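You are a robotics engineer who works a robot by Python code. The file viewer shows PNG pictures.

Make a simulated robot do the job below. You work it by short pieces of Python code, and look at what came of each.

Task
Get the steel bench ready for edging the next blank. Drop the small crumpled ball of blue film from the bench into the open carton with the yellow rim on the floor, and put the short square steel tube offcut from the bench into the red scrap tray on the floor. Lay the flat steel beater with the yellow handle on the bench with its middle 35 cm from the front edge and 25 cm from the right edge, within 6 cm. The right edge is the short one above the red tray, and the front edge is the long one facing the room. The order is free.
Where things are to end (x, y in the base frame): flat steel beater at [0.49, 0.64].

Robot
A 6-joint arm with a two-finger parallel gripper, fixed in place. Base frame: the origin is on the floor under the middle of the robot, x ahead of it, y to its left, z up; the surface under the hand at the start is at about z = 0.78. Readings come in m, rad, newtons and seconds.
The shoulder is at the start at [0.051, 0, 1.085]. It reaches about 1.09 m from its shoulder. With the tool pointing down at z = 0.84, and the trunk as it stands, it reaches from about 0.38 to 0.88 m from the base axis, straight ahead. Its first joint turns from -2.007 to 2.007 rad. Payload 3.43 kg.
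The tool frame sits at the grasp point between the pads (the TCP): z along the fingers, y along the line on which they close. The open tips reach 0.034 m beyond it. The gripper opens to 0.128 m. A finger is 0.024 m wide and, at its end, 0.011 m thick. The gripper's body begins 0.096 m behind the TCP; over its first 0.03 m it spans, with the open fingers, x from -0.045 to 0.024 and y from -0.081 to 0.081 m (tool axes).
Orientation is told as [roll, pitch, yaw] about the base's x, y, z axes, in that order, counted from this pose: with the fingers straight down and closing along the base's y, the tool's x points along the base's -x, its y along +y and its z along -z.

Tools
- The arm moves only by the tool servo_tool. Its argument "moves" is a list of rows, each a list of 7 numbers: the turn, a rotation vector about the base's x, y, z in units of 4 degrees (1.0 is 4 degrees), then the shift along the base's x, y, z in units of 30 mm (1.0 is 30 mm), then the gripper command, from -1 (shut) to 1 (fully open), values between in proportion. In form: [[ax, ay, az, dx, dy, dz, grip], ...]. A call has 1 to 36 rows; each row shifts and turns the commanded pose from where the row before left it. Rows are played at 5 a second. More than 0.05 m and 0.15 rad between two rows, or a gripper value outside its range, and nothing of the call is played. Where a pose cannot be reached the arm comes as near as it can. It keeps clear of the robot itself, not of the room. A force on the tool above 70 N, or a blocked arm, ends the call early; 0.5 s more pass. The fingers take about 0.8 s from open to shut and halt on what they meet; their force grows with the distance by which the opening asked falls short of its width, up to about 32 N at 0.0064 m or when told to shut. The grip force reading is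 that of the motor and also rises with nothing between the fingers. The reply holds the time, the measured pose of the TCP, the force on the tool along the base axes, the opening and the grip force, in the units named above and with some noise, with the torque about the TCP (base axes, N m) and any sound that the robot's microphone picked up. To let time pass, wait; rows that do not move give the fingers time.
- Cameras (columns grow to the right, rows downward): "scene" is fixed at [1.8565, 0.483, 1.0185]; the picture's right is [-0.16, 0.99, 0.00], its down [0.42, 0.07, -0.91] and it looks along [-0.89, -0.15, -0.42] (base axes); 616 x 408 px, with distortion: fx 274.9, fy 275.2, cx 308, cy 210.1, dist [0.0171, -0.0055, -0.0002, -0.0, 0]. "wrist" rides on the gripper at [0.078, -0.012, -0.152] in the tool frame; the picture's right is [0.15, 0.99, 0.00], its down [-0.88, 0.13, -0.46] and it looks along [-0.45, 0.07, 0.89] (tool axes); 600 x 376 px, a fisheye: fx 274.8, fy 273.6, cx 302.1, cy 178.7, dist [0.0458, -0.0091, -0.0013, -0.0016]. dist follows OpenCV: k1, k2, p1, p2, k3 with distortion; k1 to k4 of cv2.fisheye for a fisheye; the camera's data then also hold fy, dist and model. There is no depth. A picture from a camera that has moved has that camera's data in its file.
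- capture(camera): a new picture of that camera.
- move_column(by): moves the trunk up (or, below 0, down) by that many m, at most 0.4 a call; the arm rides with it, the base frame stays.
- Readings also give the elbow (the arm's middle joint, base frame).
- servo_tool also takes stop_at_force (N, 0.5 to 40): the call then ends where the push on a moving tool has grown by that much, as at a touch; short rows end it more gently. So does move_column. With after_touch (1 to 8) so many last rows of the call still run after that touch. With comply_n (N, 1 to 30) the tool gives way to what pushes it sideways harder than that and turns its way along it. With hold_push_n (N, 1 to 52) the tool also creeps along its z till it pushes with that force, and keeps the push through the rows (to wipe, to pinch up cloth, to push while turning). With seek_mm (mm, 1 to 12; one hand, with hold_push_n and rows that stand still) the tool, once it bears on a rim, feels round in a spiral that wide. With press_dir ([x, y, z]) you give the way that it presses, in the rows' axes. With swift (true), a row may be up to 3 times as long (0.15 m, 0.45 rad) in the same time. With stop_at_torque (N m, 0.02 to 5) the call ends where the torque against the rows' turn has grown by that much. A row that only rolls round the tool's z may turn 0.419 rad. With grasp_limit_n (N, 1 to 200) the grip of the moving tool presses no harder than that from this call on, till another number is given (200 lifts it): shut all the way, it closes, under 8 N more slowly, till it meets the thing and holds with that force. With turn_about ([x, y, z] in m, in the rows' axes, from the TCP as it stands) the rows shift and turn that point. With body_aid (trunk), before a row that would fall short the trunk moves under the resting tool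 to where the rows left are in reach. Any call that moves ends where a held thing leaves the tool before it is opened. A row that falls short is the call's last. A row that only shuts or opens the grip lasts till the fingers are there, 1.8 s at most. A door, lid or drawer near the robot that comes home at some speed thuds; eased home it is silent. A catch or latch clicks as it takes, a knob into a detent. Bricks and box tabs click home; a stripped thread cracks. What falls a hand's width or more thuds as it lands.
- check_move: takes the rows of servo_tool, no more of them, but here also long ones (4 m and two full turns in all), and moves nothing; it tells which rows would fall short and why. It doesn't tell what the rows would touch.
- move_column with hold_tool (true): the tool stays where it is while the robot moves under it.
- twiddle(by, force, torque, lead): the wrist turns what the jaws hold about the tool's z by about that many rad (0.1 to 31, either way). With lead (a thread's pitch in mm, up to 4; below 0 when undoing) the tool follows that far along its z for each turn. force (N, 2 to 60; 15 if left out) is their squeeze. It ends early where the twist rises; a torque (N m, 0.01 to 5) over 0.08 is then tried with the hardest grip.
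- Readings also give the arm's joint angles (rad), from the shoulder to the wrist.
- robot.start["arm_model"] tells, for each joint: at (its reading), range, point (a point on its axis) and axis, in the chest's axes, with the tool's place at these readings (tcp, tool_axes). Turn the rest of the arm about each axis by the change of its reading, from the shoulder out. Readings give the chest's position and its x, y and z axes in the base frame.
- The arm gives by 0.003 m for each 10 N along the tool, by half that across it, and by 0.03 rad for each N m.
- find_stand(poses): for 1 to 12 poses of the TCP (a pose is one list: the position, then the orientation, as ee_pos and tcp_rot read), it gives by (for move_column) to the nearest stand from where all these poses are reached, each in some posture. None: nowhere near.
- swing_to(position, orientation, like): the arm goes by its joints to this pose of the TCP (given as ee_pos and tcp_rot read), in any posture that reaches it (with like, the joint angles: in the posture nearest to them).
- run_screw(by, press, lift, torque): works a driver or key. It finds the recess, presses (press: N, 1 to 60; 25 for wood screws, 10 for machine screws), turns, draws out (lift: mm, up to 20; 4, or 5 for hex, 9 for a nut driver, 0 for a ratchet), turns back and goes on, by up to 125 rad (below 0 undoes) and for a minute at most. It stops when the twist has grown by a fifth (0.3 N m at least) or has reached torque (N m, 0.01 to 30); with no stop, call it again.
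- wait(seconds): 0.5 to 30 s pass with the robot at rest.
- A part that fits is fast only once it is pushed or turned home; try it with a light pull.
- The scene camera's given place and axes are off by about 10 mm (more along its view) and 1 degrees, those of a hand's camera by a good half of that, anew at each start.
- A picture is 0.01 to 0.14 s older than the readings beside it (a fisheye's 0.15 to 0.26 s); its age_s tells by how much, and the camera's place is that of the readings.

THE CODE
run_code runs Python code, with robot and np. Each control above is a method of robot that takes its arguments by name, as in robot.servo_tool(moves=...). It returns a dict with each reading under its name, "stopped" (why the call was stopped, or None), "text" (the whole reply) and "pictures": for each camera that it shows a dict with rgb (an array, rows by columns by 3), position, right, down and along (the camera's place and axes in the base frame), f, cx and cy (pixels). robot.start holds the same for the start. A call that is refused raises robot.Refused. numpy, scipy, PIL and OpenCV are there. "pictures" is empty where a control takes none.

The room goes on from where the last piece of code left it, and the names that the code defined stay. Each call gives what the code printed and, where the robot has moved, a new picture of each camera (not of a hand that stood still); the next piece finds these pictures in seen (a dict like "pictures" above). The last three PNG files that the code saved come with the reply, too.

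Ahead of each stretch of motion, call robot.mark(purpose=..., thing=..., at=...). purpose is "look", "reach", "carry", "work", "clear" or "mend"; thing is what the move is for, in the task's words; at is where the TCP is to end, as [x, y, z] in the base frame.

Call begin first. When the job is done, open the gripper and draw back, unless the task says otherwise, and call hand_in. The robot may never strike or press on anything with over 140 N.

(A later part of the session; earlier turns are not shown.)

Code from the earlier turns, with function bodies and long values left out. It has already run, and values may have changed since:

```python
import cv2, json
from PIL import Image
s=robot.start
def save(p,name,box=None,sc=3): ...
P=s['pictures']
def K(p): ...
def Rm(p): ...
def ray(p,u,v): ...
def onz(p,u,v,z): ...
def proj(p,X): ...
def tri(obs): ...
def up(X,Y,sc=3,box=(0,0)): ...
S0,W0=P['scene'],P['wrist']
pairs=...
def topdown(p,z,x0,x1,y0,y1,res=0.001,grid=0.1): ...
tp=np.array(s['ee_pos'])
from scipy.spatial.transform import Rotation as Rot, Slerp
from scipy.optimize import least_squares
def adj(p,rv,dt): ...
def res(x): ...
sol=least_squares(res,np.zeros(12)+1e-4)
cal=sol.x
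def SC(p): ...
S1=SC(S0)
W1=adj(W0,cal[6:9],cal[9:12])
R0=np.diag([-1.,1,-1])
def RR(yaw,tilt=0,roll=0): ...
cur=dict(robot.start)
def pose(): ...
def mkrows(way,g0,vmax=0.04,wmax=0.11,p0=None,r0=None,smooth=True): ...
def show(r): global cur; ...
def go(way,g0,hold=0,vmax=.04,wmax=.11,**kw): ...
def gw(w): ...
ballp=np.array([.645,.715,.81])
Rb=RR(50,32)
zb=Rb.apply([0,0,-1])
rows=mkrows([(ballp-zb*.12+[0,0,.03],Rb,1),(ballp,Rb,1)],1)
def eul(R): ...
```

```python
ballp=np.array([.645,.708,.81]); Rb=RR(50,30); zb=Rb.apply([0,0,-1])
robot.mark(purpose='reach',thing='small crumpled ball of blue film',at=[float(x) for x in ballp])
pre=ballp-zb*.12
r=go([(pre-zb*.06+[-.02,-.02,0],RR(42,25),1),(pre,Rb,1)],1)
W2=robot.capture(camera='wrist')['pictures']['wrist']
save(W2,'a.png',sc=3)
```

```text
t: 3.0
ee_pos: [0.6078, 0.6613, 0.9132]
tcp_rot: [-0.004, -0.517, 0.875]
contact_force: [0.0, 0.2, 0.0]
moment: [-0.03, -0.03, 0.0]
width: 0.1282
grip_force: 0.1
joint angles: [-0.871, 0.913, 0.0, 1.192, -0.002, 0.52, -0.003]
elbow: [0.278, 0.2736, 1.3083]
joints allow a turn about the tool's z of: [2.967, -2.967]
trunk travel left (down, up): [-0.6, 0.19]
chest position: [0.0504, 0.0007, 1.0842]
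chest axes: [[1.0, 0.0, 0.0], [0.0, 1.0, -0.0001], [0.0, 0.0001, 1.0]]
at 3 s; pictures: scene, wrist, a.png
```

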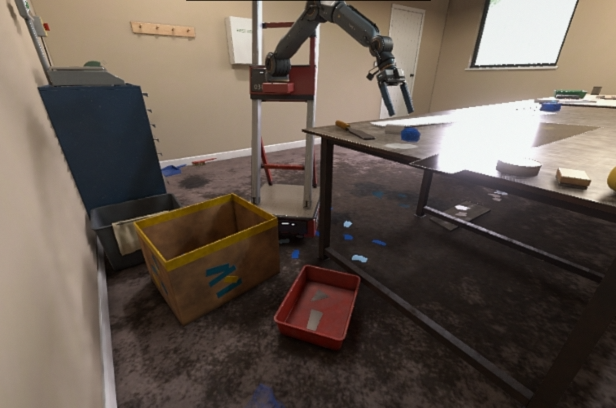

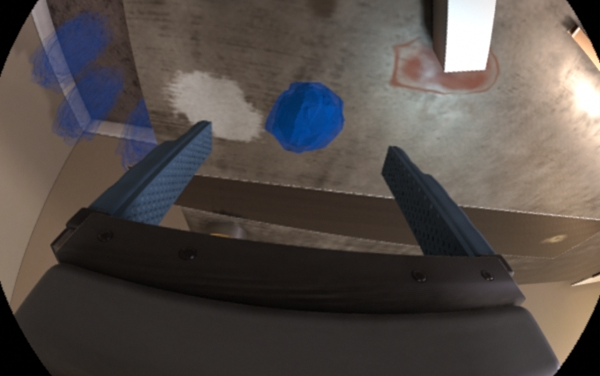

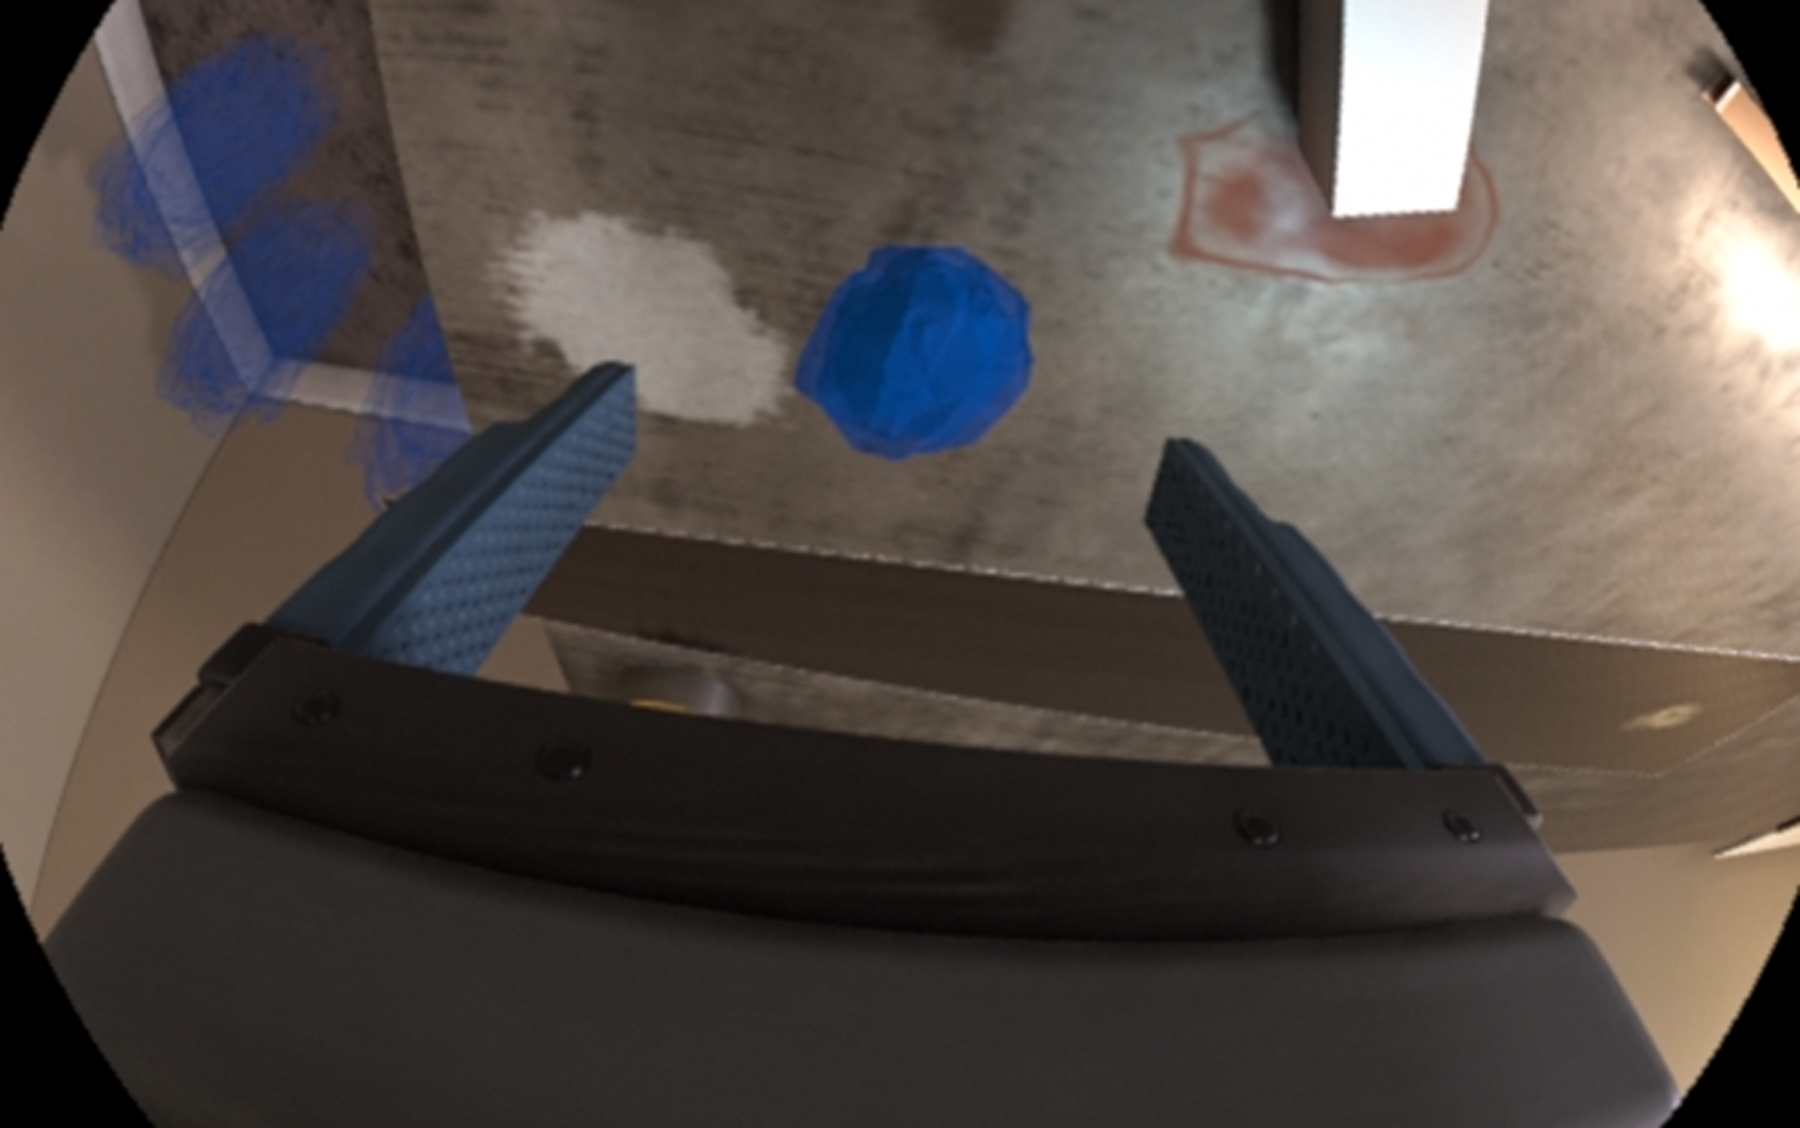

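```python
print('ball',tri([(W2,*up(917,350)),(S1,*up(1028,352,12,(325,105)))]), onz(W2,*up(917,350),.808))
print('ball L/R',onz(W2,*up(797,375),.808),onz(W2,*up(1033,350),.808),onz(W2,*up(915,246),.808),onz(W2,*up(900,460),.808))
print('tube far corners',tri([(W2,*up(1456,210)),(W0,*up(660,463,8,(380,120)))]),tri([(W2,*up(1334,217)),(W0,*up(558,597,8,(380,120)))]))
print('stain',tri([(W2,*up(1497,205)),(W0,*up(770,315,8,(380,120)))]))
# finger tips as seen vs. predicted
p,R=pose(); M=R.as_matrix()@R0
for y in(-.064,.064):
    print(proj(W2,[p+M@[.012,y,.034],p+M@[-.012,y,.034]])*3+1)
Image.fromarray(topdown(W2,.808,0.4,0.85,0.5,0.95,res=.0005,grid=.05)).save('a.png')
save(seen['scene'],'b.png',box=(260,0,460,170),sc=7)
```

```text
ball (array([0.6416, 0.708 , 0.8021]), [0.004994811349983109, 0.0049948113499830495]) [0.6364 0.6971 0.808 ]
ball L/R [0.6795 0.6869 0.808 ] [0.6025 0.7149 0.808 ] [0.6142 0.6606 0.808 ] [0.6733 0.7437 0.808 ]
tube far corners (array([0.4602, 0.722 , 0.8052]), [0.0031285536343202244, 0.00312855363432008]) (array([0.4983, 0.7111, 0.8035]), [0.0026264002607965424, 0.002626400260796722])
stain (array([0.4311, 0.7629, 0.7671]), [0.006782913598475245, 0.006782913598475199])
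[[654.6283 397.7862]
 [652.4859 486.6897]]
[[1164.97    468.7389]
 [1140.2856  551.231 ]]
at 3 s; pictures: a.png, b.png
```

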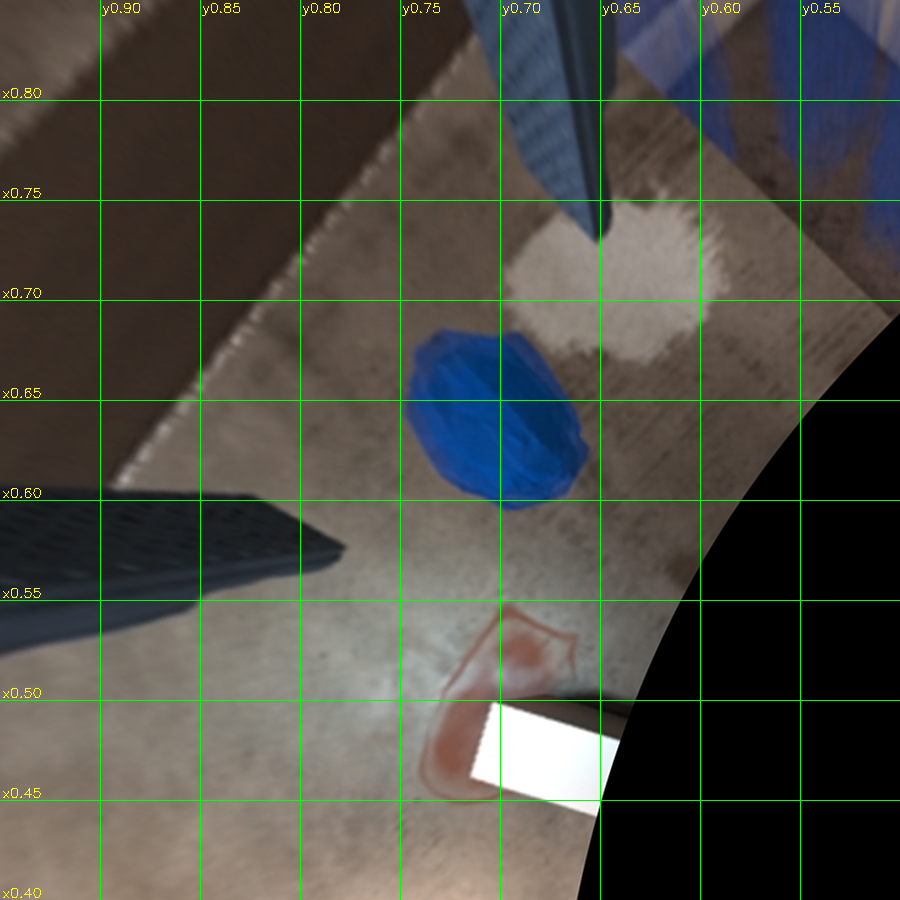

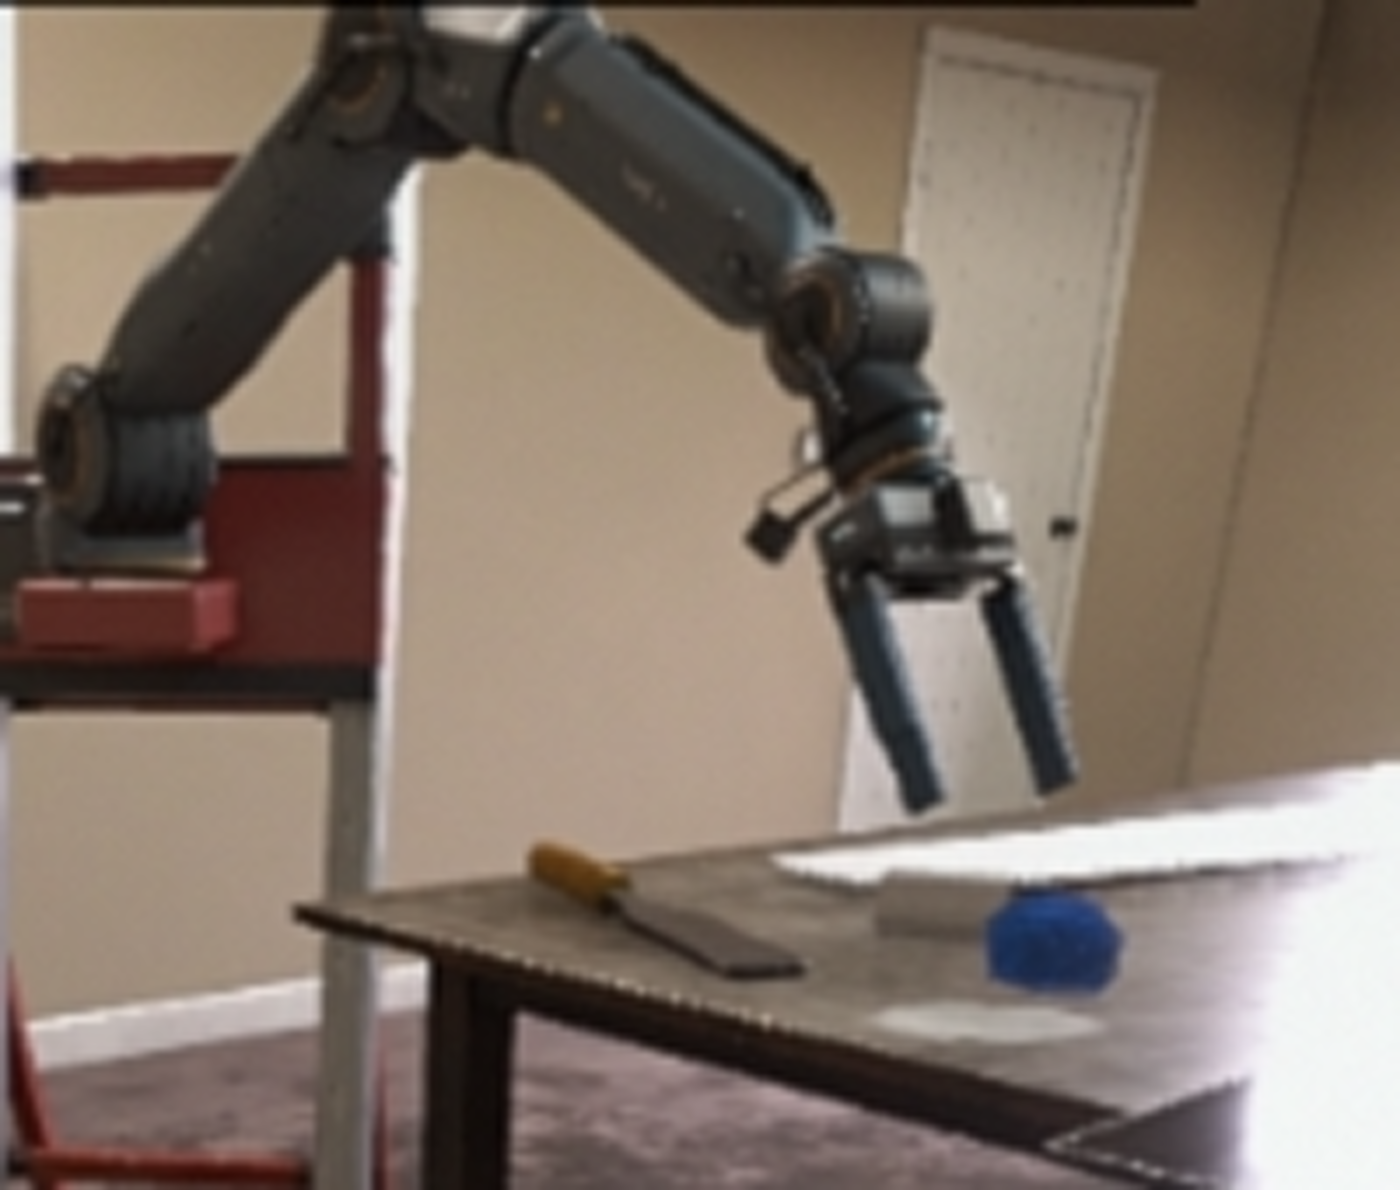

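```python
def toolM(r): return Rot.from_euler('xyz',r['tcp_rot']).as_matrix()@R0
def WC(p,r,x):
    M=toolM(r); return adj(p,M@x[:3],M@x[3:6])
r0=dict(robot.start); r2=dict(cur); S2=seen['scene']
save(W2,'a.png',box=(170,100,440,200),sc=6)
save(S2,'b.png',box=(370,85,430,145),sc=16)
b8=(380,120); b12=(325,105)
views={'S':(S0,None),'0':(W0,r0),'2':(W2,r2)}
pts={k:[('S',*up(*a)),('0',*up(*b))] for k,(a,b) in pairs.items() if k!='paper'}
pts['tubeA']=[('2',*up(1456,210)),('0',*up(660,463,8,b8))]
pts['tubeB']=[('2',*up(1334,217)),('0',*up(558,597,8,b8)),('S',*up(955,240,12,b12))]
pts['ball']=[('2',*up(917,350)),('S',*up(1028,352,12,b12))]
pts['white']=[('2',*up(645,315)),('S',*up(915,492,12,b12))]
pts['slat']=[('2',*up(1712,98)),('0',*up(1445,340))]
tipsW=[([.012,-.064,.034],up(634,366)),([-.012,-.064,.034],up(636,450)),([.012,.064,.034],up(1168,438)),([-.012,.064,.034],up(1146,522))]
tipsS=[(r0,[0,-.0695,.034],up(453,385,5,(240,0))),(r0,[0,.0695,.034],up(600,385,5,(240,0))),(r2,[0,-.0695,.034],up(928,808,7,(260,0))),(r2,[0,.0695,.034],up(1058,791,7,(260,0)))]
def cams(x): return {k:(adj(p,x[:3],x[3:6]) if r is None else WC(p,r,x[6:12])) for k,(p,r) in views.items()}
def resid(x,verbose=False):
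    C=cams(x); out=[]
    for k,ob in pts.items():
        X,_=tri([(C[c],u,v) for c,u,v in ob]); e=[]
        for c,u,v in ob: e+=list(proj(C[c],X)[0]-[u,v])
        out+=list(np.array(e)/(1.0 if k not in('white','slat','ball') else 2.))
        if k in('corner','white'): out.append((X[2]-x[12])/.002)
        if verbose: print(k,X,np.round(e,1))
    for t,uv in tipsW:
        e=proj(C['2'],np.array(r2['ee_pos'])+toolM(r2)@t)[0]-uv; out+=list(e/1.5)
        if verbose: print('tipW',e)
    for r,t,uv in tipsS:
        e=proj(C['S'],np.array(r['ee_pos'])+toolM(r)@t)[0]-uv; out+=list(e/.6)
        if verbose: print('tipS',e)
    out+=list(x[:3]/.012)+list(x[3:6]/.008)+list(x[6:9]/.008)+list(x[9:12]/.005)+[(x[12]-.78)/.008]
    return np.array(out)
sol=least_squares(resid,np.r_[np.zeros(12)+1e-4,.78],loss='soft_l1'); cal=sol.x; print(cal,sol.cost); _=resid(cal,True)
```

```text
[ 0.003  -0.0132 -0.0003  0.0009  0.0004  0.     -0.0038 -0.0132  0.0038
 -0.0075  0.0029  0.0048  0.7778] 10.367333781694132
corner [0.4251 0.2202 0.7773] [-0.4 -0.2  1.2 -0.2]
handle end [0.3369 0.3938 0.8024] [ 0.2 -0.  -0.7 -0.1]
handle front [0.4495 0.4511 0.7992] [ 0.  -0.  -0.1 -0. ]
bladeL [0.6588 0.5273 0.7869] [ 0.7 -0.2 -1.5 -0.4]
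bladeR [0.6371 0.5725 0.7876] [ 0.1 -0.1 -0.3 -0.1]
carton far [ 0.3614 -0.2379  0.3623] [ 0.2  0.1 -0.4  0.1]
carton left [ 0.797  -0.5641  0.3634] [ 0.1  0.1 -0.1  0. ]
tray [1.0389 0.2082 0.101 ] [-0.4 -0.1  0.4 -0. ]
tubeA [0.4691 0.7181 0.8188] [-0.1 -0.5  0.2  0.1]
tubeB [0.5045 0.7059 0.8216] [ 0.6  0.2  0.9  0.7 -0.4  0.3]
ball [0.6438 0.7131 0.8061] [ 0.4  1.2 -0.3  0.2]
white [0.7414 0.666  0.7781] [ 0.7  1.4 -0.5  0.2]
slat [0.3553 0.7322 0.7864] [ 0.4  1.6 -0.8 -0.3]
tipW [ 1.1447 -0.9529]
tipW [0.0325 2.0409]
tipW [-0.17  -1.049]
tipW [-1.2219 -0.1952]
tipS [-0.2215  0.2215]
tipS [-0.4014  0.1947]
tipS [ 0.1768 -0.3746]
tipS [ 0.5163 -0.5268]
at 3 s; pictures: a.png, b.png
```

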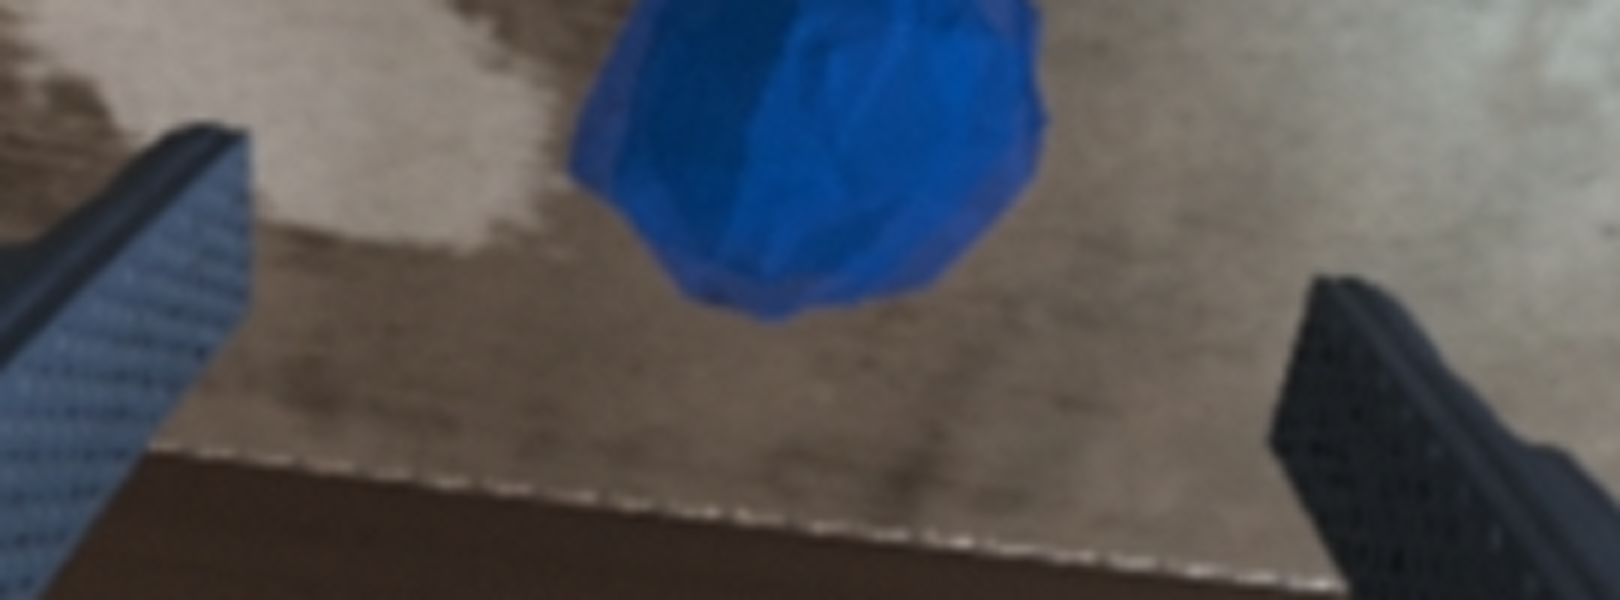

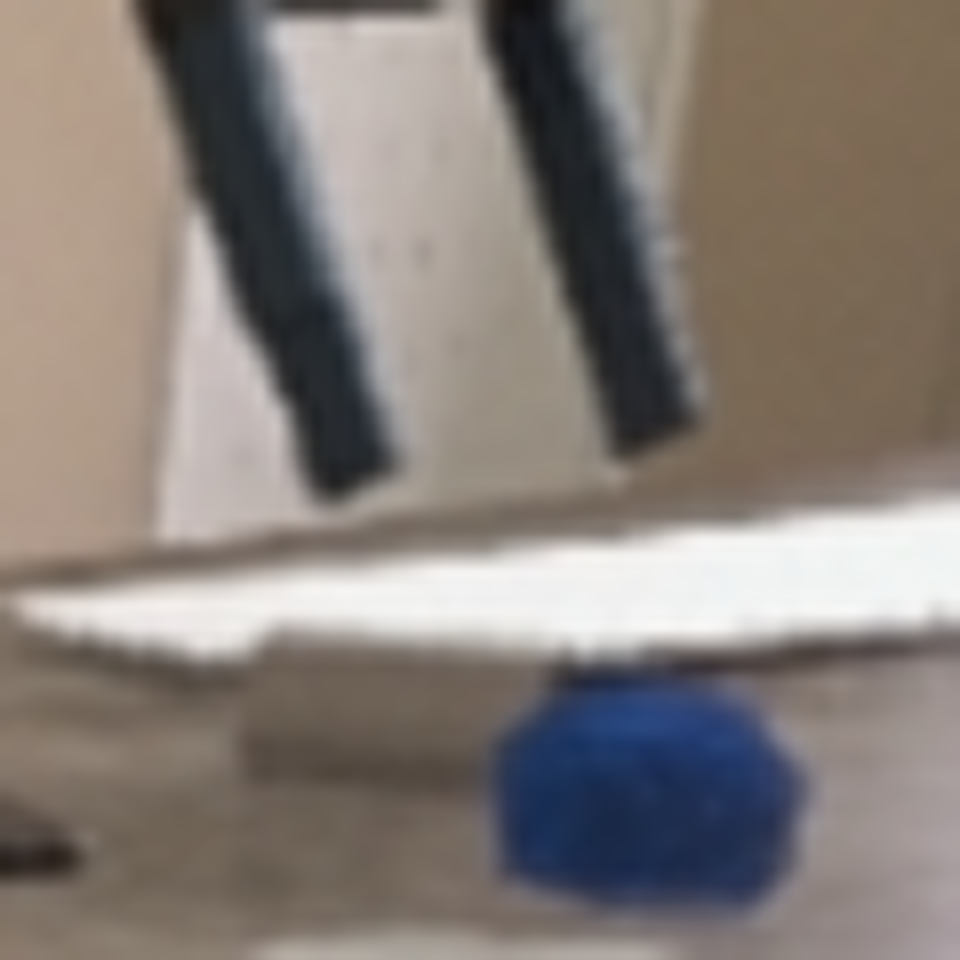

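```python
def SC(p): return adj(p,cal[:3],cal[3:6])
def wrist():
    p=robot.capture(camera='wrist')['pictures']['wrist']; return WC(p,cur,cal[6:12])
def scene(): return SC(robot.capture(camera='scene')['pictures']['scene'])
g=np.array([.6375,.7045,.822])
robot.mark(purpose='reach',thing='small crumpled ball of blue film',at=[float(x) for x in g])
rows=mkrows([(g,Rb,gw(.11))],1,vmax=.025)
rows+=[[0]*6+[-1]]
show(robot.servo_tool(moves=rows,grasp_limit_n=12))
```

```text
t: 7.3
ee_pos: [0.6369, 0.7059, 0.8215]
tcp_rot: [-0.002, -0.529, 0.873]
contact_force: [0.3, -0.1, 0.5]
moment: [-0.01, 0.04, -0.01]
width: 0.0793
grip_force: 10.3
joint angles: [-0.88, 1.176, 0.0, 0.908, -0.009, 0.529, 0.012]
elbow: [0.3067, 0.3105, 1.2084]
joints allow a turn about the tool's z of: [2.967, -2.967]
trunk travel left (down, up): [-0.6, 0.19]
chest position: [0.0505, 0.0007, 1.0841]
chest axes: [[1.0, 0.0, 0.0], [0.0, 1.0, -0.0002], [0.0, 0.0002, 1.0]]
at 7 s; pictures: scene, wrist
```

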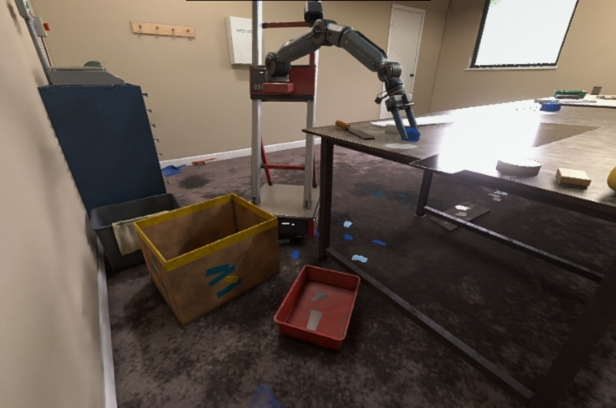

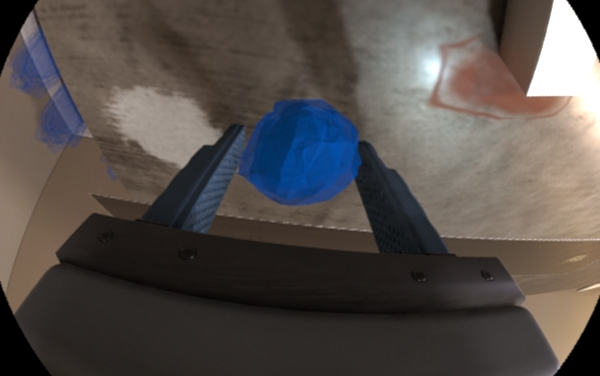

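```python
rr=robot.capture(camera='wrist'); print(rr['text'])
W3=WC(rr['pictures']['wrist'],cur,cal[6:12]); r3=dict(cur); W3raw=rr['pictures']['wrist']
save(W3,'a.png',box=(190,70,420,250),sc=6)
save(scene(),'b.png',box=(370,85,440,155),sc=14)
S1=SC(S0)
cr=np.array([onz(S1,*up(*a),.362) for a in [(697,582),(404,668),(500,788),(832,652)]]); print(cr,cr.mean(0))
print('tray rim',[onz(S1,*up(*a),.1) for a in [(915,795),(1083,828),(1030,1025),(822,958)]])
def pol(az,r,z): return np.array([.0505+r*np.cos(np.radians(az)),r*np.sin(np.radians(az)),z])
def topol(p): return np.degrees(np.arctan2(p[1],p[0]-.0505)),np.hypot(p[0]-.0505,p[1])
print(topol(cr.mean(0)))
way=[(pol(50,.89,.90),RR(50,28),-1),(pol(40,.84,.93),RR(40,24),-1),(pol(25,.78,.92),RR(25,18),-1),(pol(8,.73,.82),RR(8,12),-1),(pol(-10,.70,.63),RR(-10,8),-1),(pol(-19,.69,.48),RR(-19,8),-1),(pol(-19.5,.69,.38),RR(-19.5,8),-1)]
rows=mkrows(way,-1,vmax=.046); print(len(rows),np.abs(np.linalg.norm(np.array(rows)[:,3:6],axis=1)).max()*.03)
print(robot.check_move(moves=rows[:36])['text'])
```

```text
taken
[[ 0.3589 -0.2403  0.362 ]
 [ 0.7941 -0.5673  0.362 ]
 [ 1.0703 -0.2071  0.362 ]
 [ 0.6229  0.1201  0.362 ]] [ 0.7116 -0.2236  0.362 ]
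tray rim [array([0.6562, 0.2712, 0.1   ]), array([0.7003, 0.5711, 0.1   ]), array([1.1064, 0.4994, 0.1   ]), array([1.0443, 0.2058, 0.1   ])]
(np.float64(-18.69079781724779), np.float64(0.6978720974653214))
31 0.044386130821246754
every row is in reach
at 7 s; pictures: scene, wrist, a.png, b.png
```

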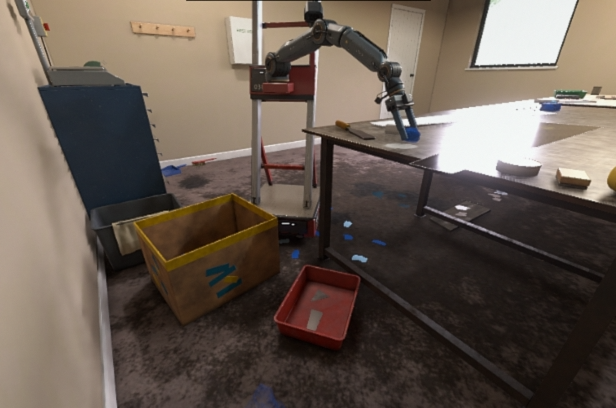

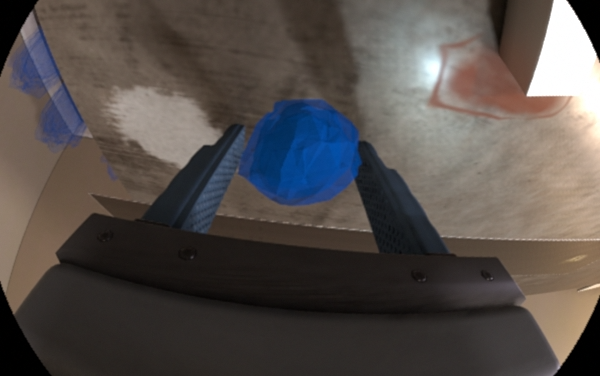

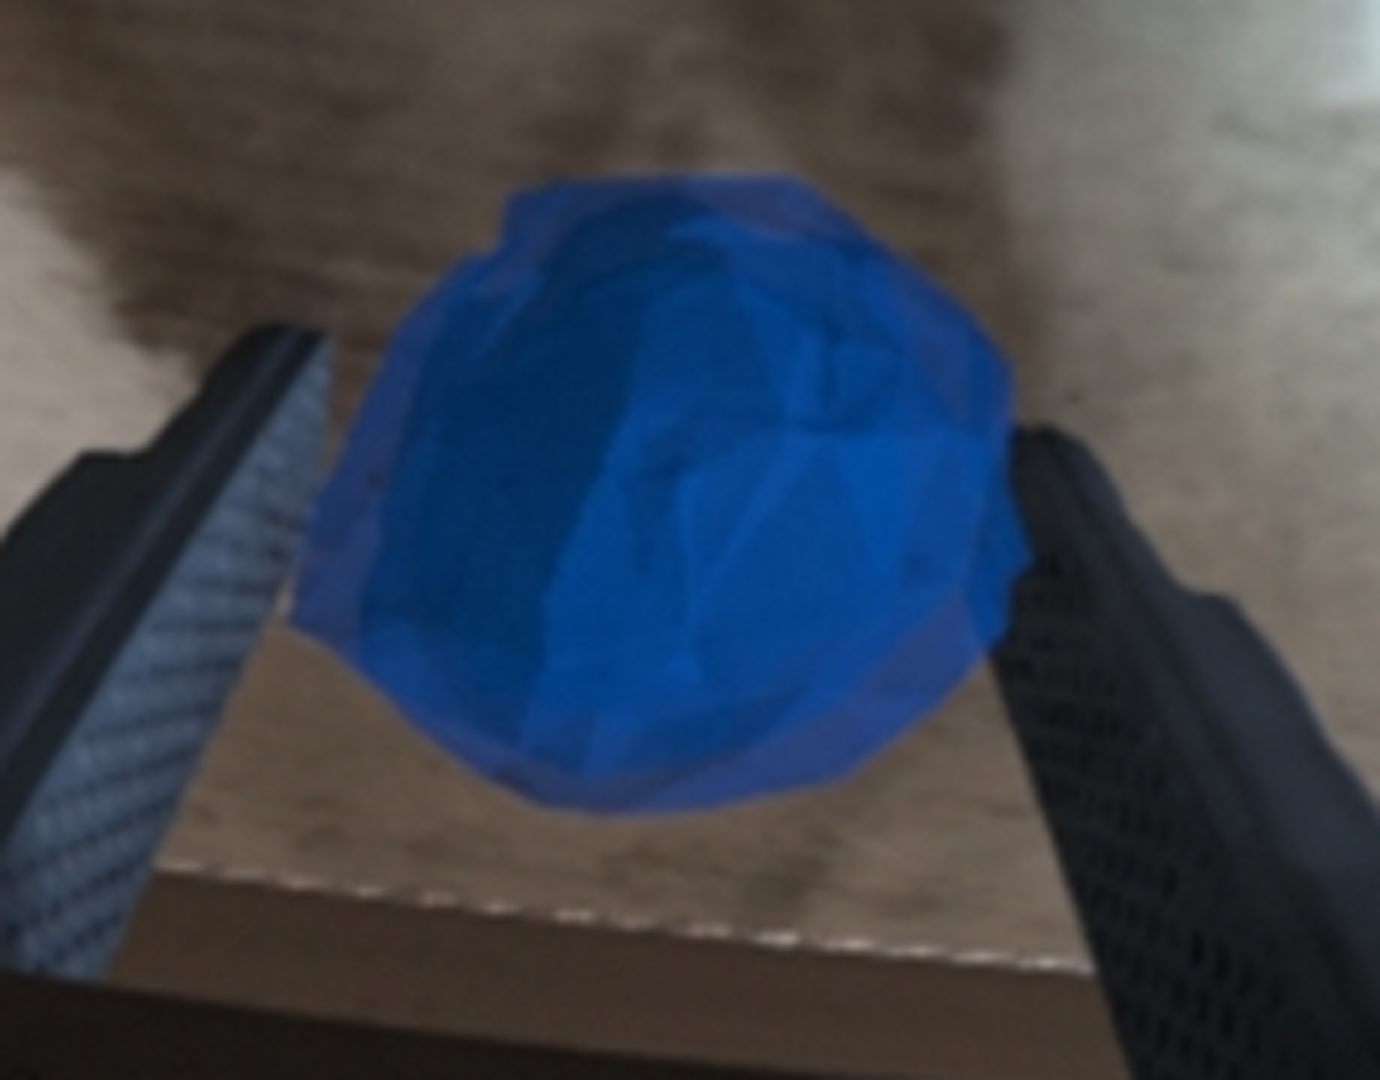

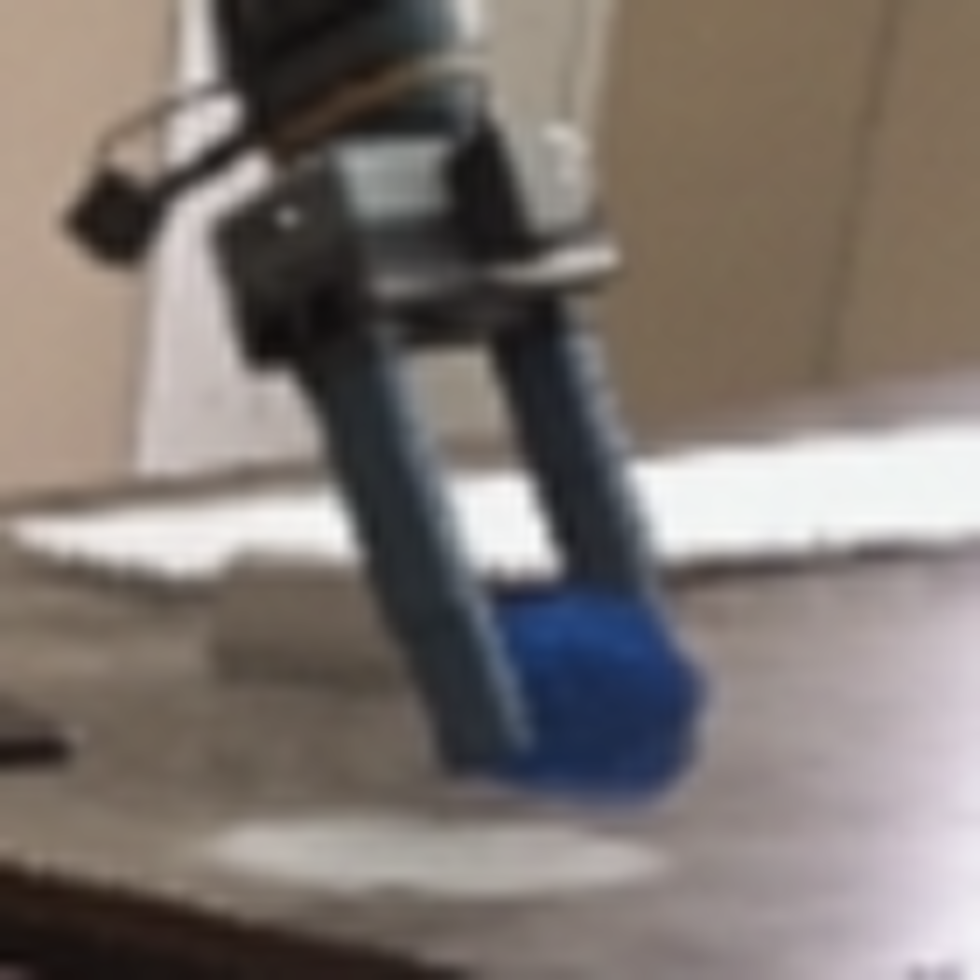

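```python
end=pol(-18.7,.695,.38)
way=[(pol(50.2,.895,.89),RR(50,28),-1),(pol(40,.84,.93),RR(40,24),-1),(pol(25,.78,.92),RR(25,18),-1),(pol(8,.73,.82),RR(8,12),-1),(pol(-10,.70,.63),RR(-10,8),-1),(pol(-18,.695,.48),RR(-18,8),-1),(end,RR(-18.7,8),-1)]
robot.mark(purpose='carry',thing='small crumpled ball of blue film',at=[float(x) for x in end])
r=go(way,-1,vmax=.043)
```

```text
t: 15.0
ee_pos: [0.7082, -0.2242, 0.3797]
tcp_rot: [0.003, -0.137, -0.324]
contact_force: [-0.4, -0.4, 0.3]
moment: [-0.01, -0.03, -0.03]
width: 0.0792
grip_force: 9.7
joint angles: [0.332, 1.761, 0.0, 0.831, 0.01, 0.412, -0.017]
elbow: [0.4326, -0.1293, 0.9667]
joints allow a turn about the tool's z of: [2.967, -2.967]
trunk travel left (down, up): [-0.6, 0.19]
chest position: [0.0505, 0.0005, 1.0841]
chest axes: [[1.0, 0.0, -0.0001], [0.0, 1.0, 0.0], [0.0001, 0.0, 1.0]]
at 15 s; pictures: scene, wrist
```

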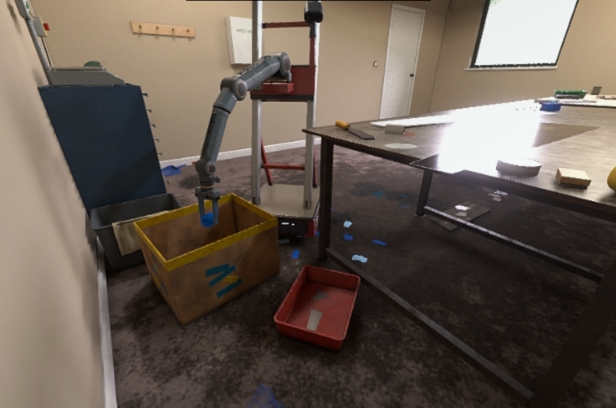

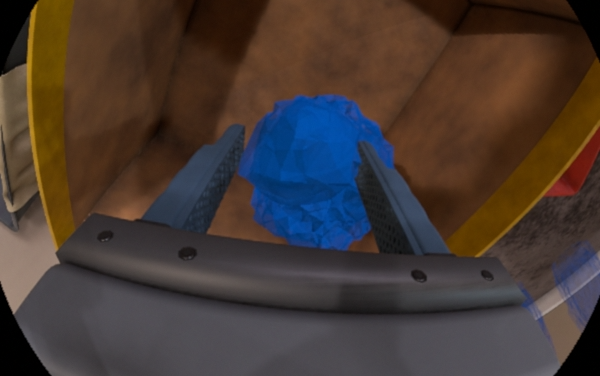

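```python
robot.mark(purpose='clear',thing='small crumpled ball of blue film',at=[float(x) for x in cur['ee_pos']])
show(robot.servo_tool(moves=[[0]*6+[gw(.115)]]))
W4=wrist(); save(W4,'a.png',sc=3)
save(scene(),'b.png',box=(120,30,340,330),sc=4)
```

```text
t: 15.8
ee_pos: [0.7081, -0.2242, 0.38]
tcp_rot: [0.004, -0.137, -0.324]
contact_force: [-1.1, -0.7, -0.3]
mean force: [-0.11, 0.13, 0.45]
moment: [-0.01, -0.01, 0.02]
width: 0.1154
grip_force: 0.0
joint angles: [0.332, 1.759, 0.0, 0.831, 0.01, 0.412, -0.019]
elbow: [0.4341, -0.134, 0.964]
joints allow a turn about the tool's z of: [2.967, -2.967]
trunk travel left (down, up): [-0.6, 0.19]
chest position: [0.0505, 0.0005, 1.0841]
chest axes: [[1.0, 0.0, -0.0001], [0.0, 1.0, 0.0], [0.0001, 0.0, 1.0]]
heard: thud
at 17 s; pictures: scene, wrist, a.png, b.png
```

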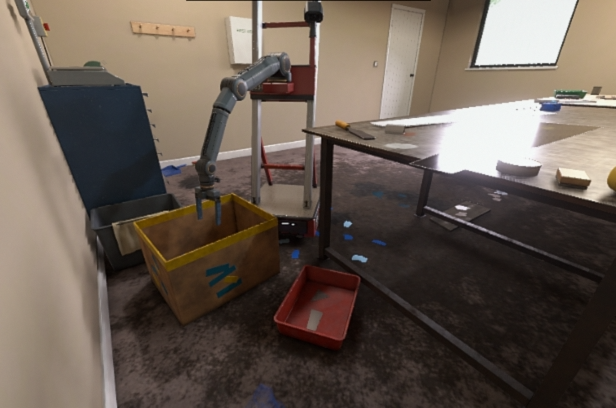

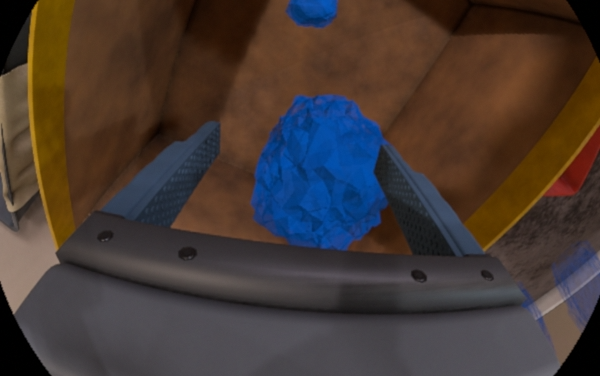

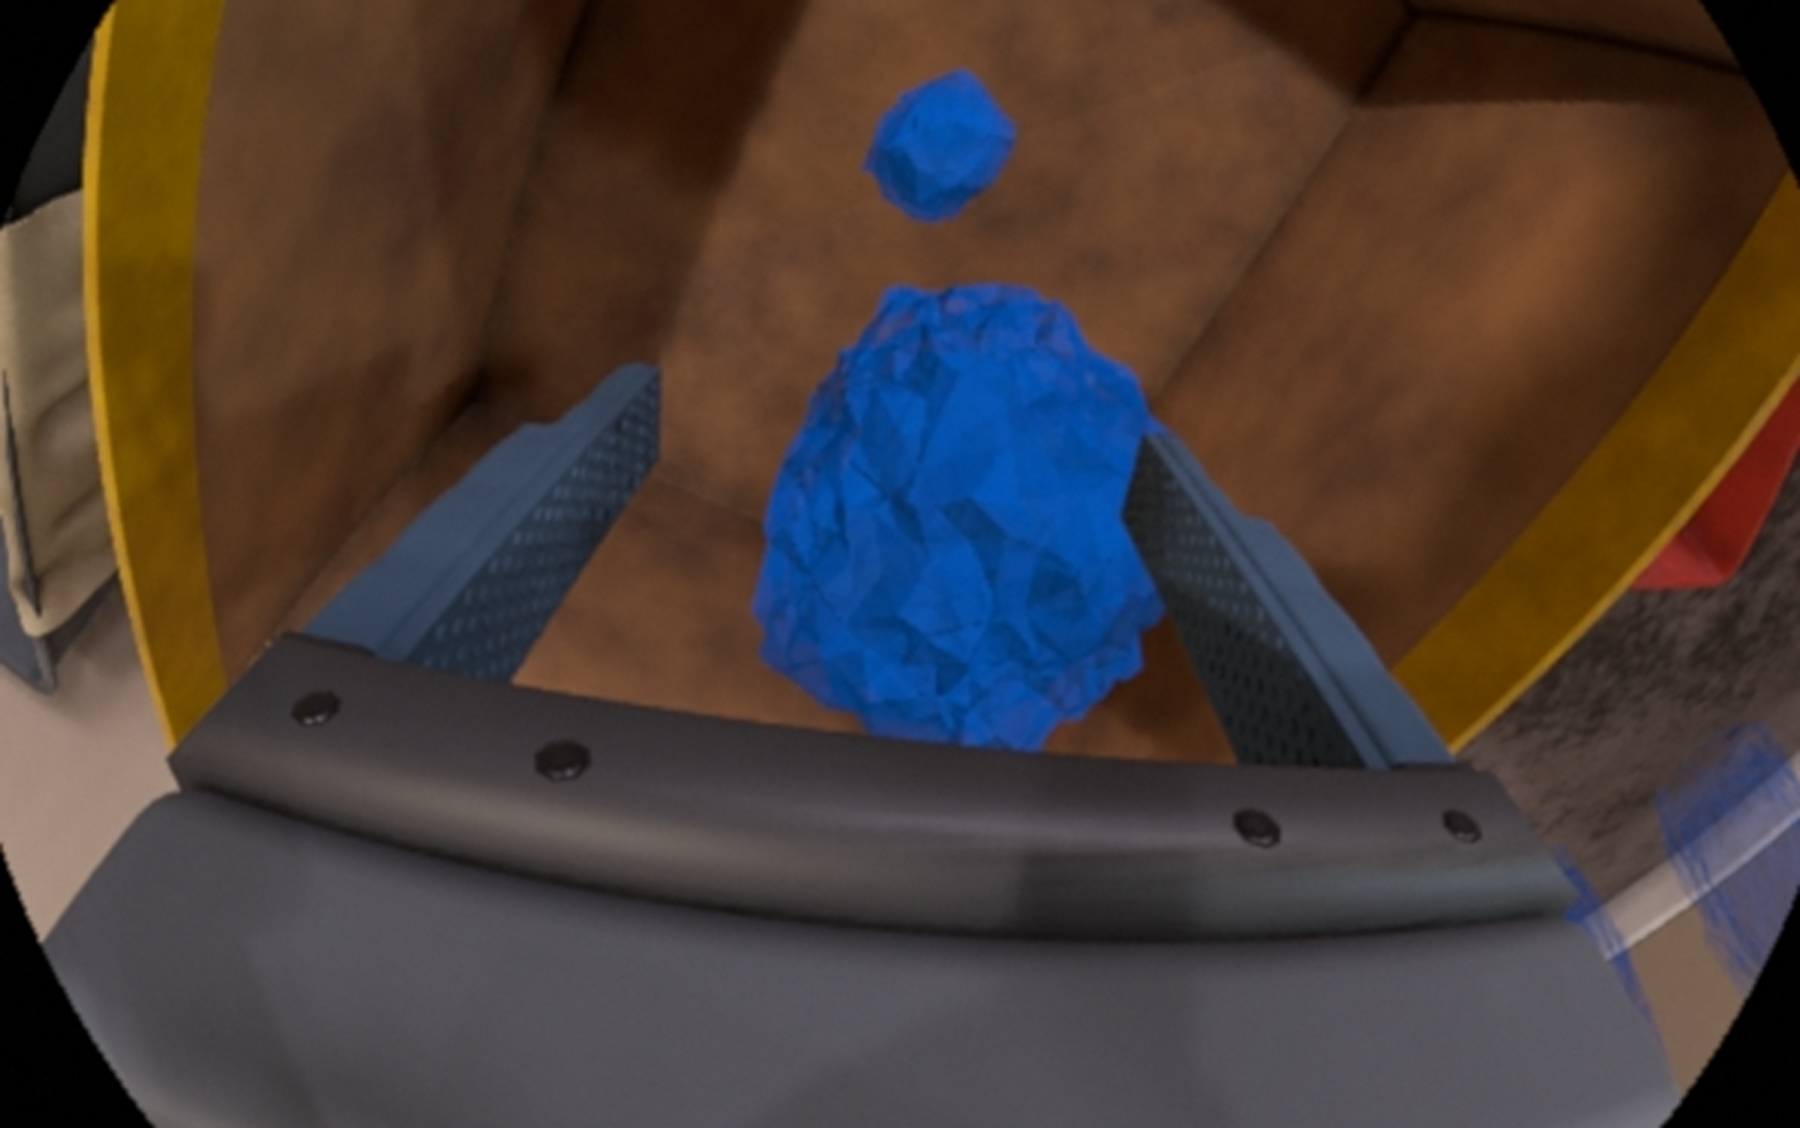

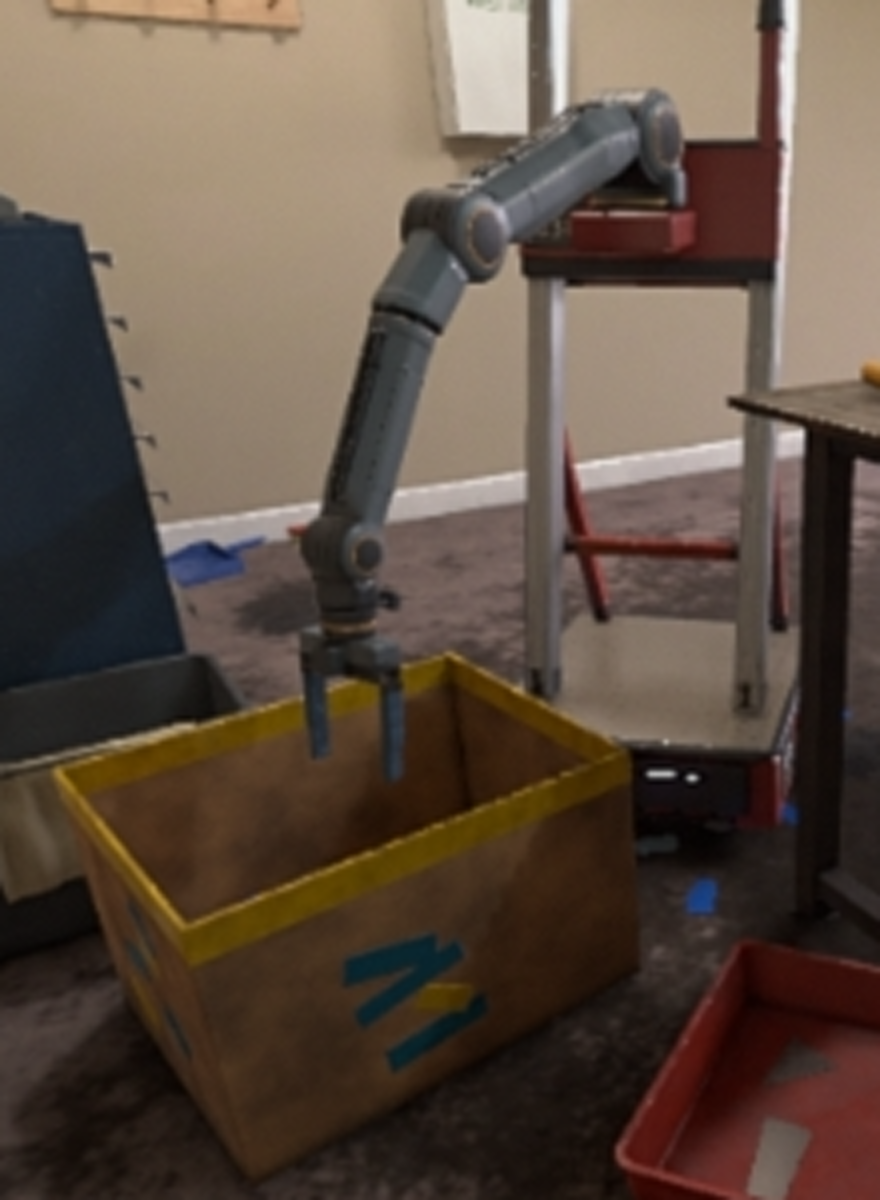

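```python
W0c=WC(W0,r0,cal[6:12]); W2c=WC(W2,r2,cal[6:12])
A=onz(W0c,*up(660,463,8,b8),.82);B=onz(W0c,*up(558,597,8,b8),.82);Cn=onz(W0c,*up(385,303,8,b8),.82)
print(A,B,Cn,np.linalg.norm(A-B),np.linalg.norm(A-Cn))
tube=(B+Cn)/2; tube[2]=.80; tyaw=np.degrees(np.arctan2(*(A-Cn)[[1,0]])); print(tube,tyaw,topol(tube))
e=[onz(W2c,*up(*a),.82) for a in [(1334,217),(1343,2),(1456,210),(1486,2)]]; print(e,np.degrees(np.arctan2(*(e[0]-e[1])[[1,0]])),np.degrees(np.arctan2(*(e[2]-e[3])[[1,0]])))
Rt=RR(tyaw,25); zt=Rt.apply([0,0,-1]); gt=tube-zt*.0235; pre=gt-zt*.10
print(gt,pre,topol(pre))
go_=gw(.08)
way=[(pol(-17.5,.695,.50),RR(-17,8),gw(.115)),(pol(-8,.69,.68),RR(-8,8),gw(.11)),(pol(8,.69,.86),RR(10,12),gw(.10)),(pol(26,.70,.96),RR(33,17),gw(.09)),(pol(46,.72,.97),RR(58,22),go_),(pre-zt*.035,Rt,go_),(pre,Rt,go_)]
rows=mkrows(way,gw(.115),vmax=.046); print(len(rows),robot.check_move(moves=rows)['text'])
robot.mark(purpose='reach',thing='short square steel tube offcut',at=[float(x) for x in gt])
show(robot.servo_tool(moves=rows))
W5=wrist(); r5=dict(cur); save(W5,'a.png',sc=3)
Image.fromarray(topdown(W5,.82,0.33,0.63,0.52,0.82,res=.0003,grid=.05)).save('b.png')
```

```text
[0.4684 0.7167 0.82  ] [0.5042 0.7046 0.82  ] [0.4434 0.6356 0.82  ] 0.03774414330946117 0.08485398895885875
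[0.4738 0.6701 0.8   ] 72.83351878875521 (np.float64(57.72036548295296), np.float64(0.7925862896388837))
[array([0.5048, 0.7069, 0.82  ]), array([0.4871, 0.6463, 0.82  ]), array([0.4694, 0.7176, 0.82  ]), array([0.4518, 0.6574, 0.82  ])] 73.77313078059318 73.72167803421974
[0.4709 0.6606 0.8213] [0.4584 0.6202 0.9119] (np.float64(56.669967446701236), np.float64(0.742322898391674))
30 every row is in reach
t: 23.2
ee_pos: [0.4582, 0.6216, 0.9119]
tcp_rot: [0.001, -0.44, 1.272]
contact_force: [-0.8, -0.3, -0.3]
moment: [-0.02, -0.01, -0.04]
width: 0.0802
grip_force: 0.1
joint angles: [-0.944, 0.684, 0.0, 1.606, 0.316, 0.454, -0.583]
elbow: [0.2243, 0.2431, 1.3856]
joints allow a turn about the tool's z of: [3.491, -2.443]
trunk travel left (down, up): [-0.6, 0.19]
chest position: [0.0504, 0.0007, 1.0842]
chest axes: [[1.0, 0.0, 0.0], [0.0, 1.0, -0.0002], [0.0, 0.0002, 1.0]]
at 23 s; pictures: scene, wrist, a.png, b.png
```

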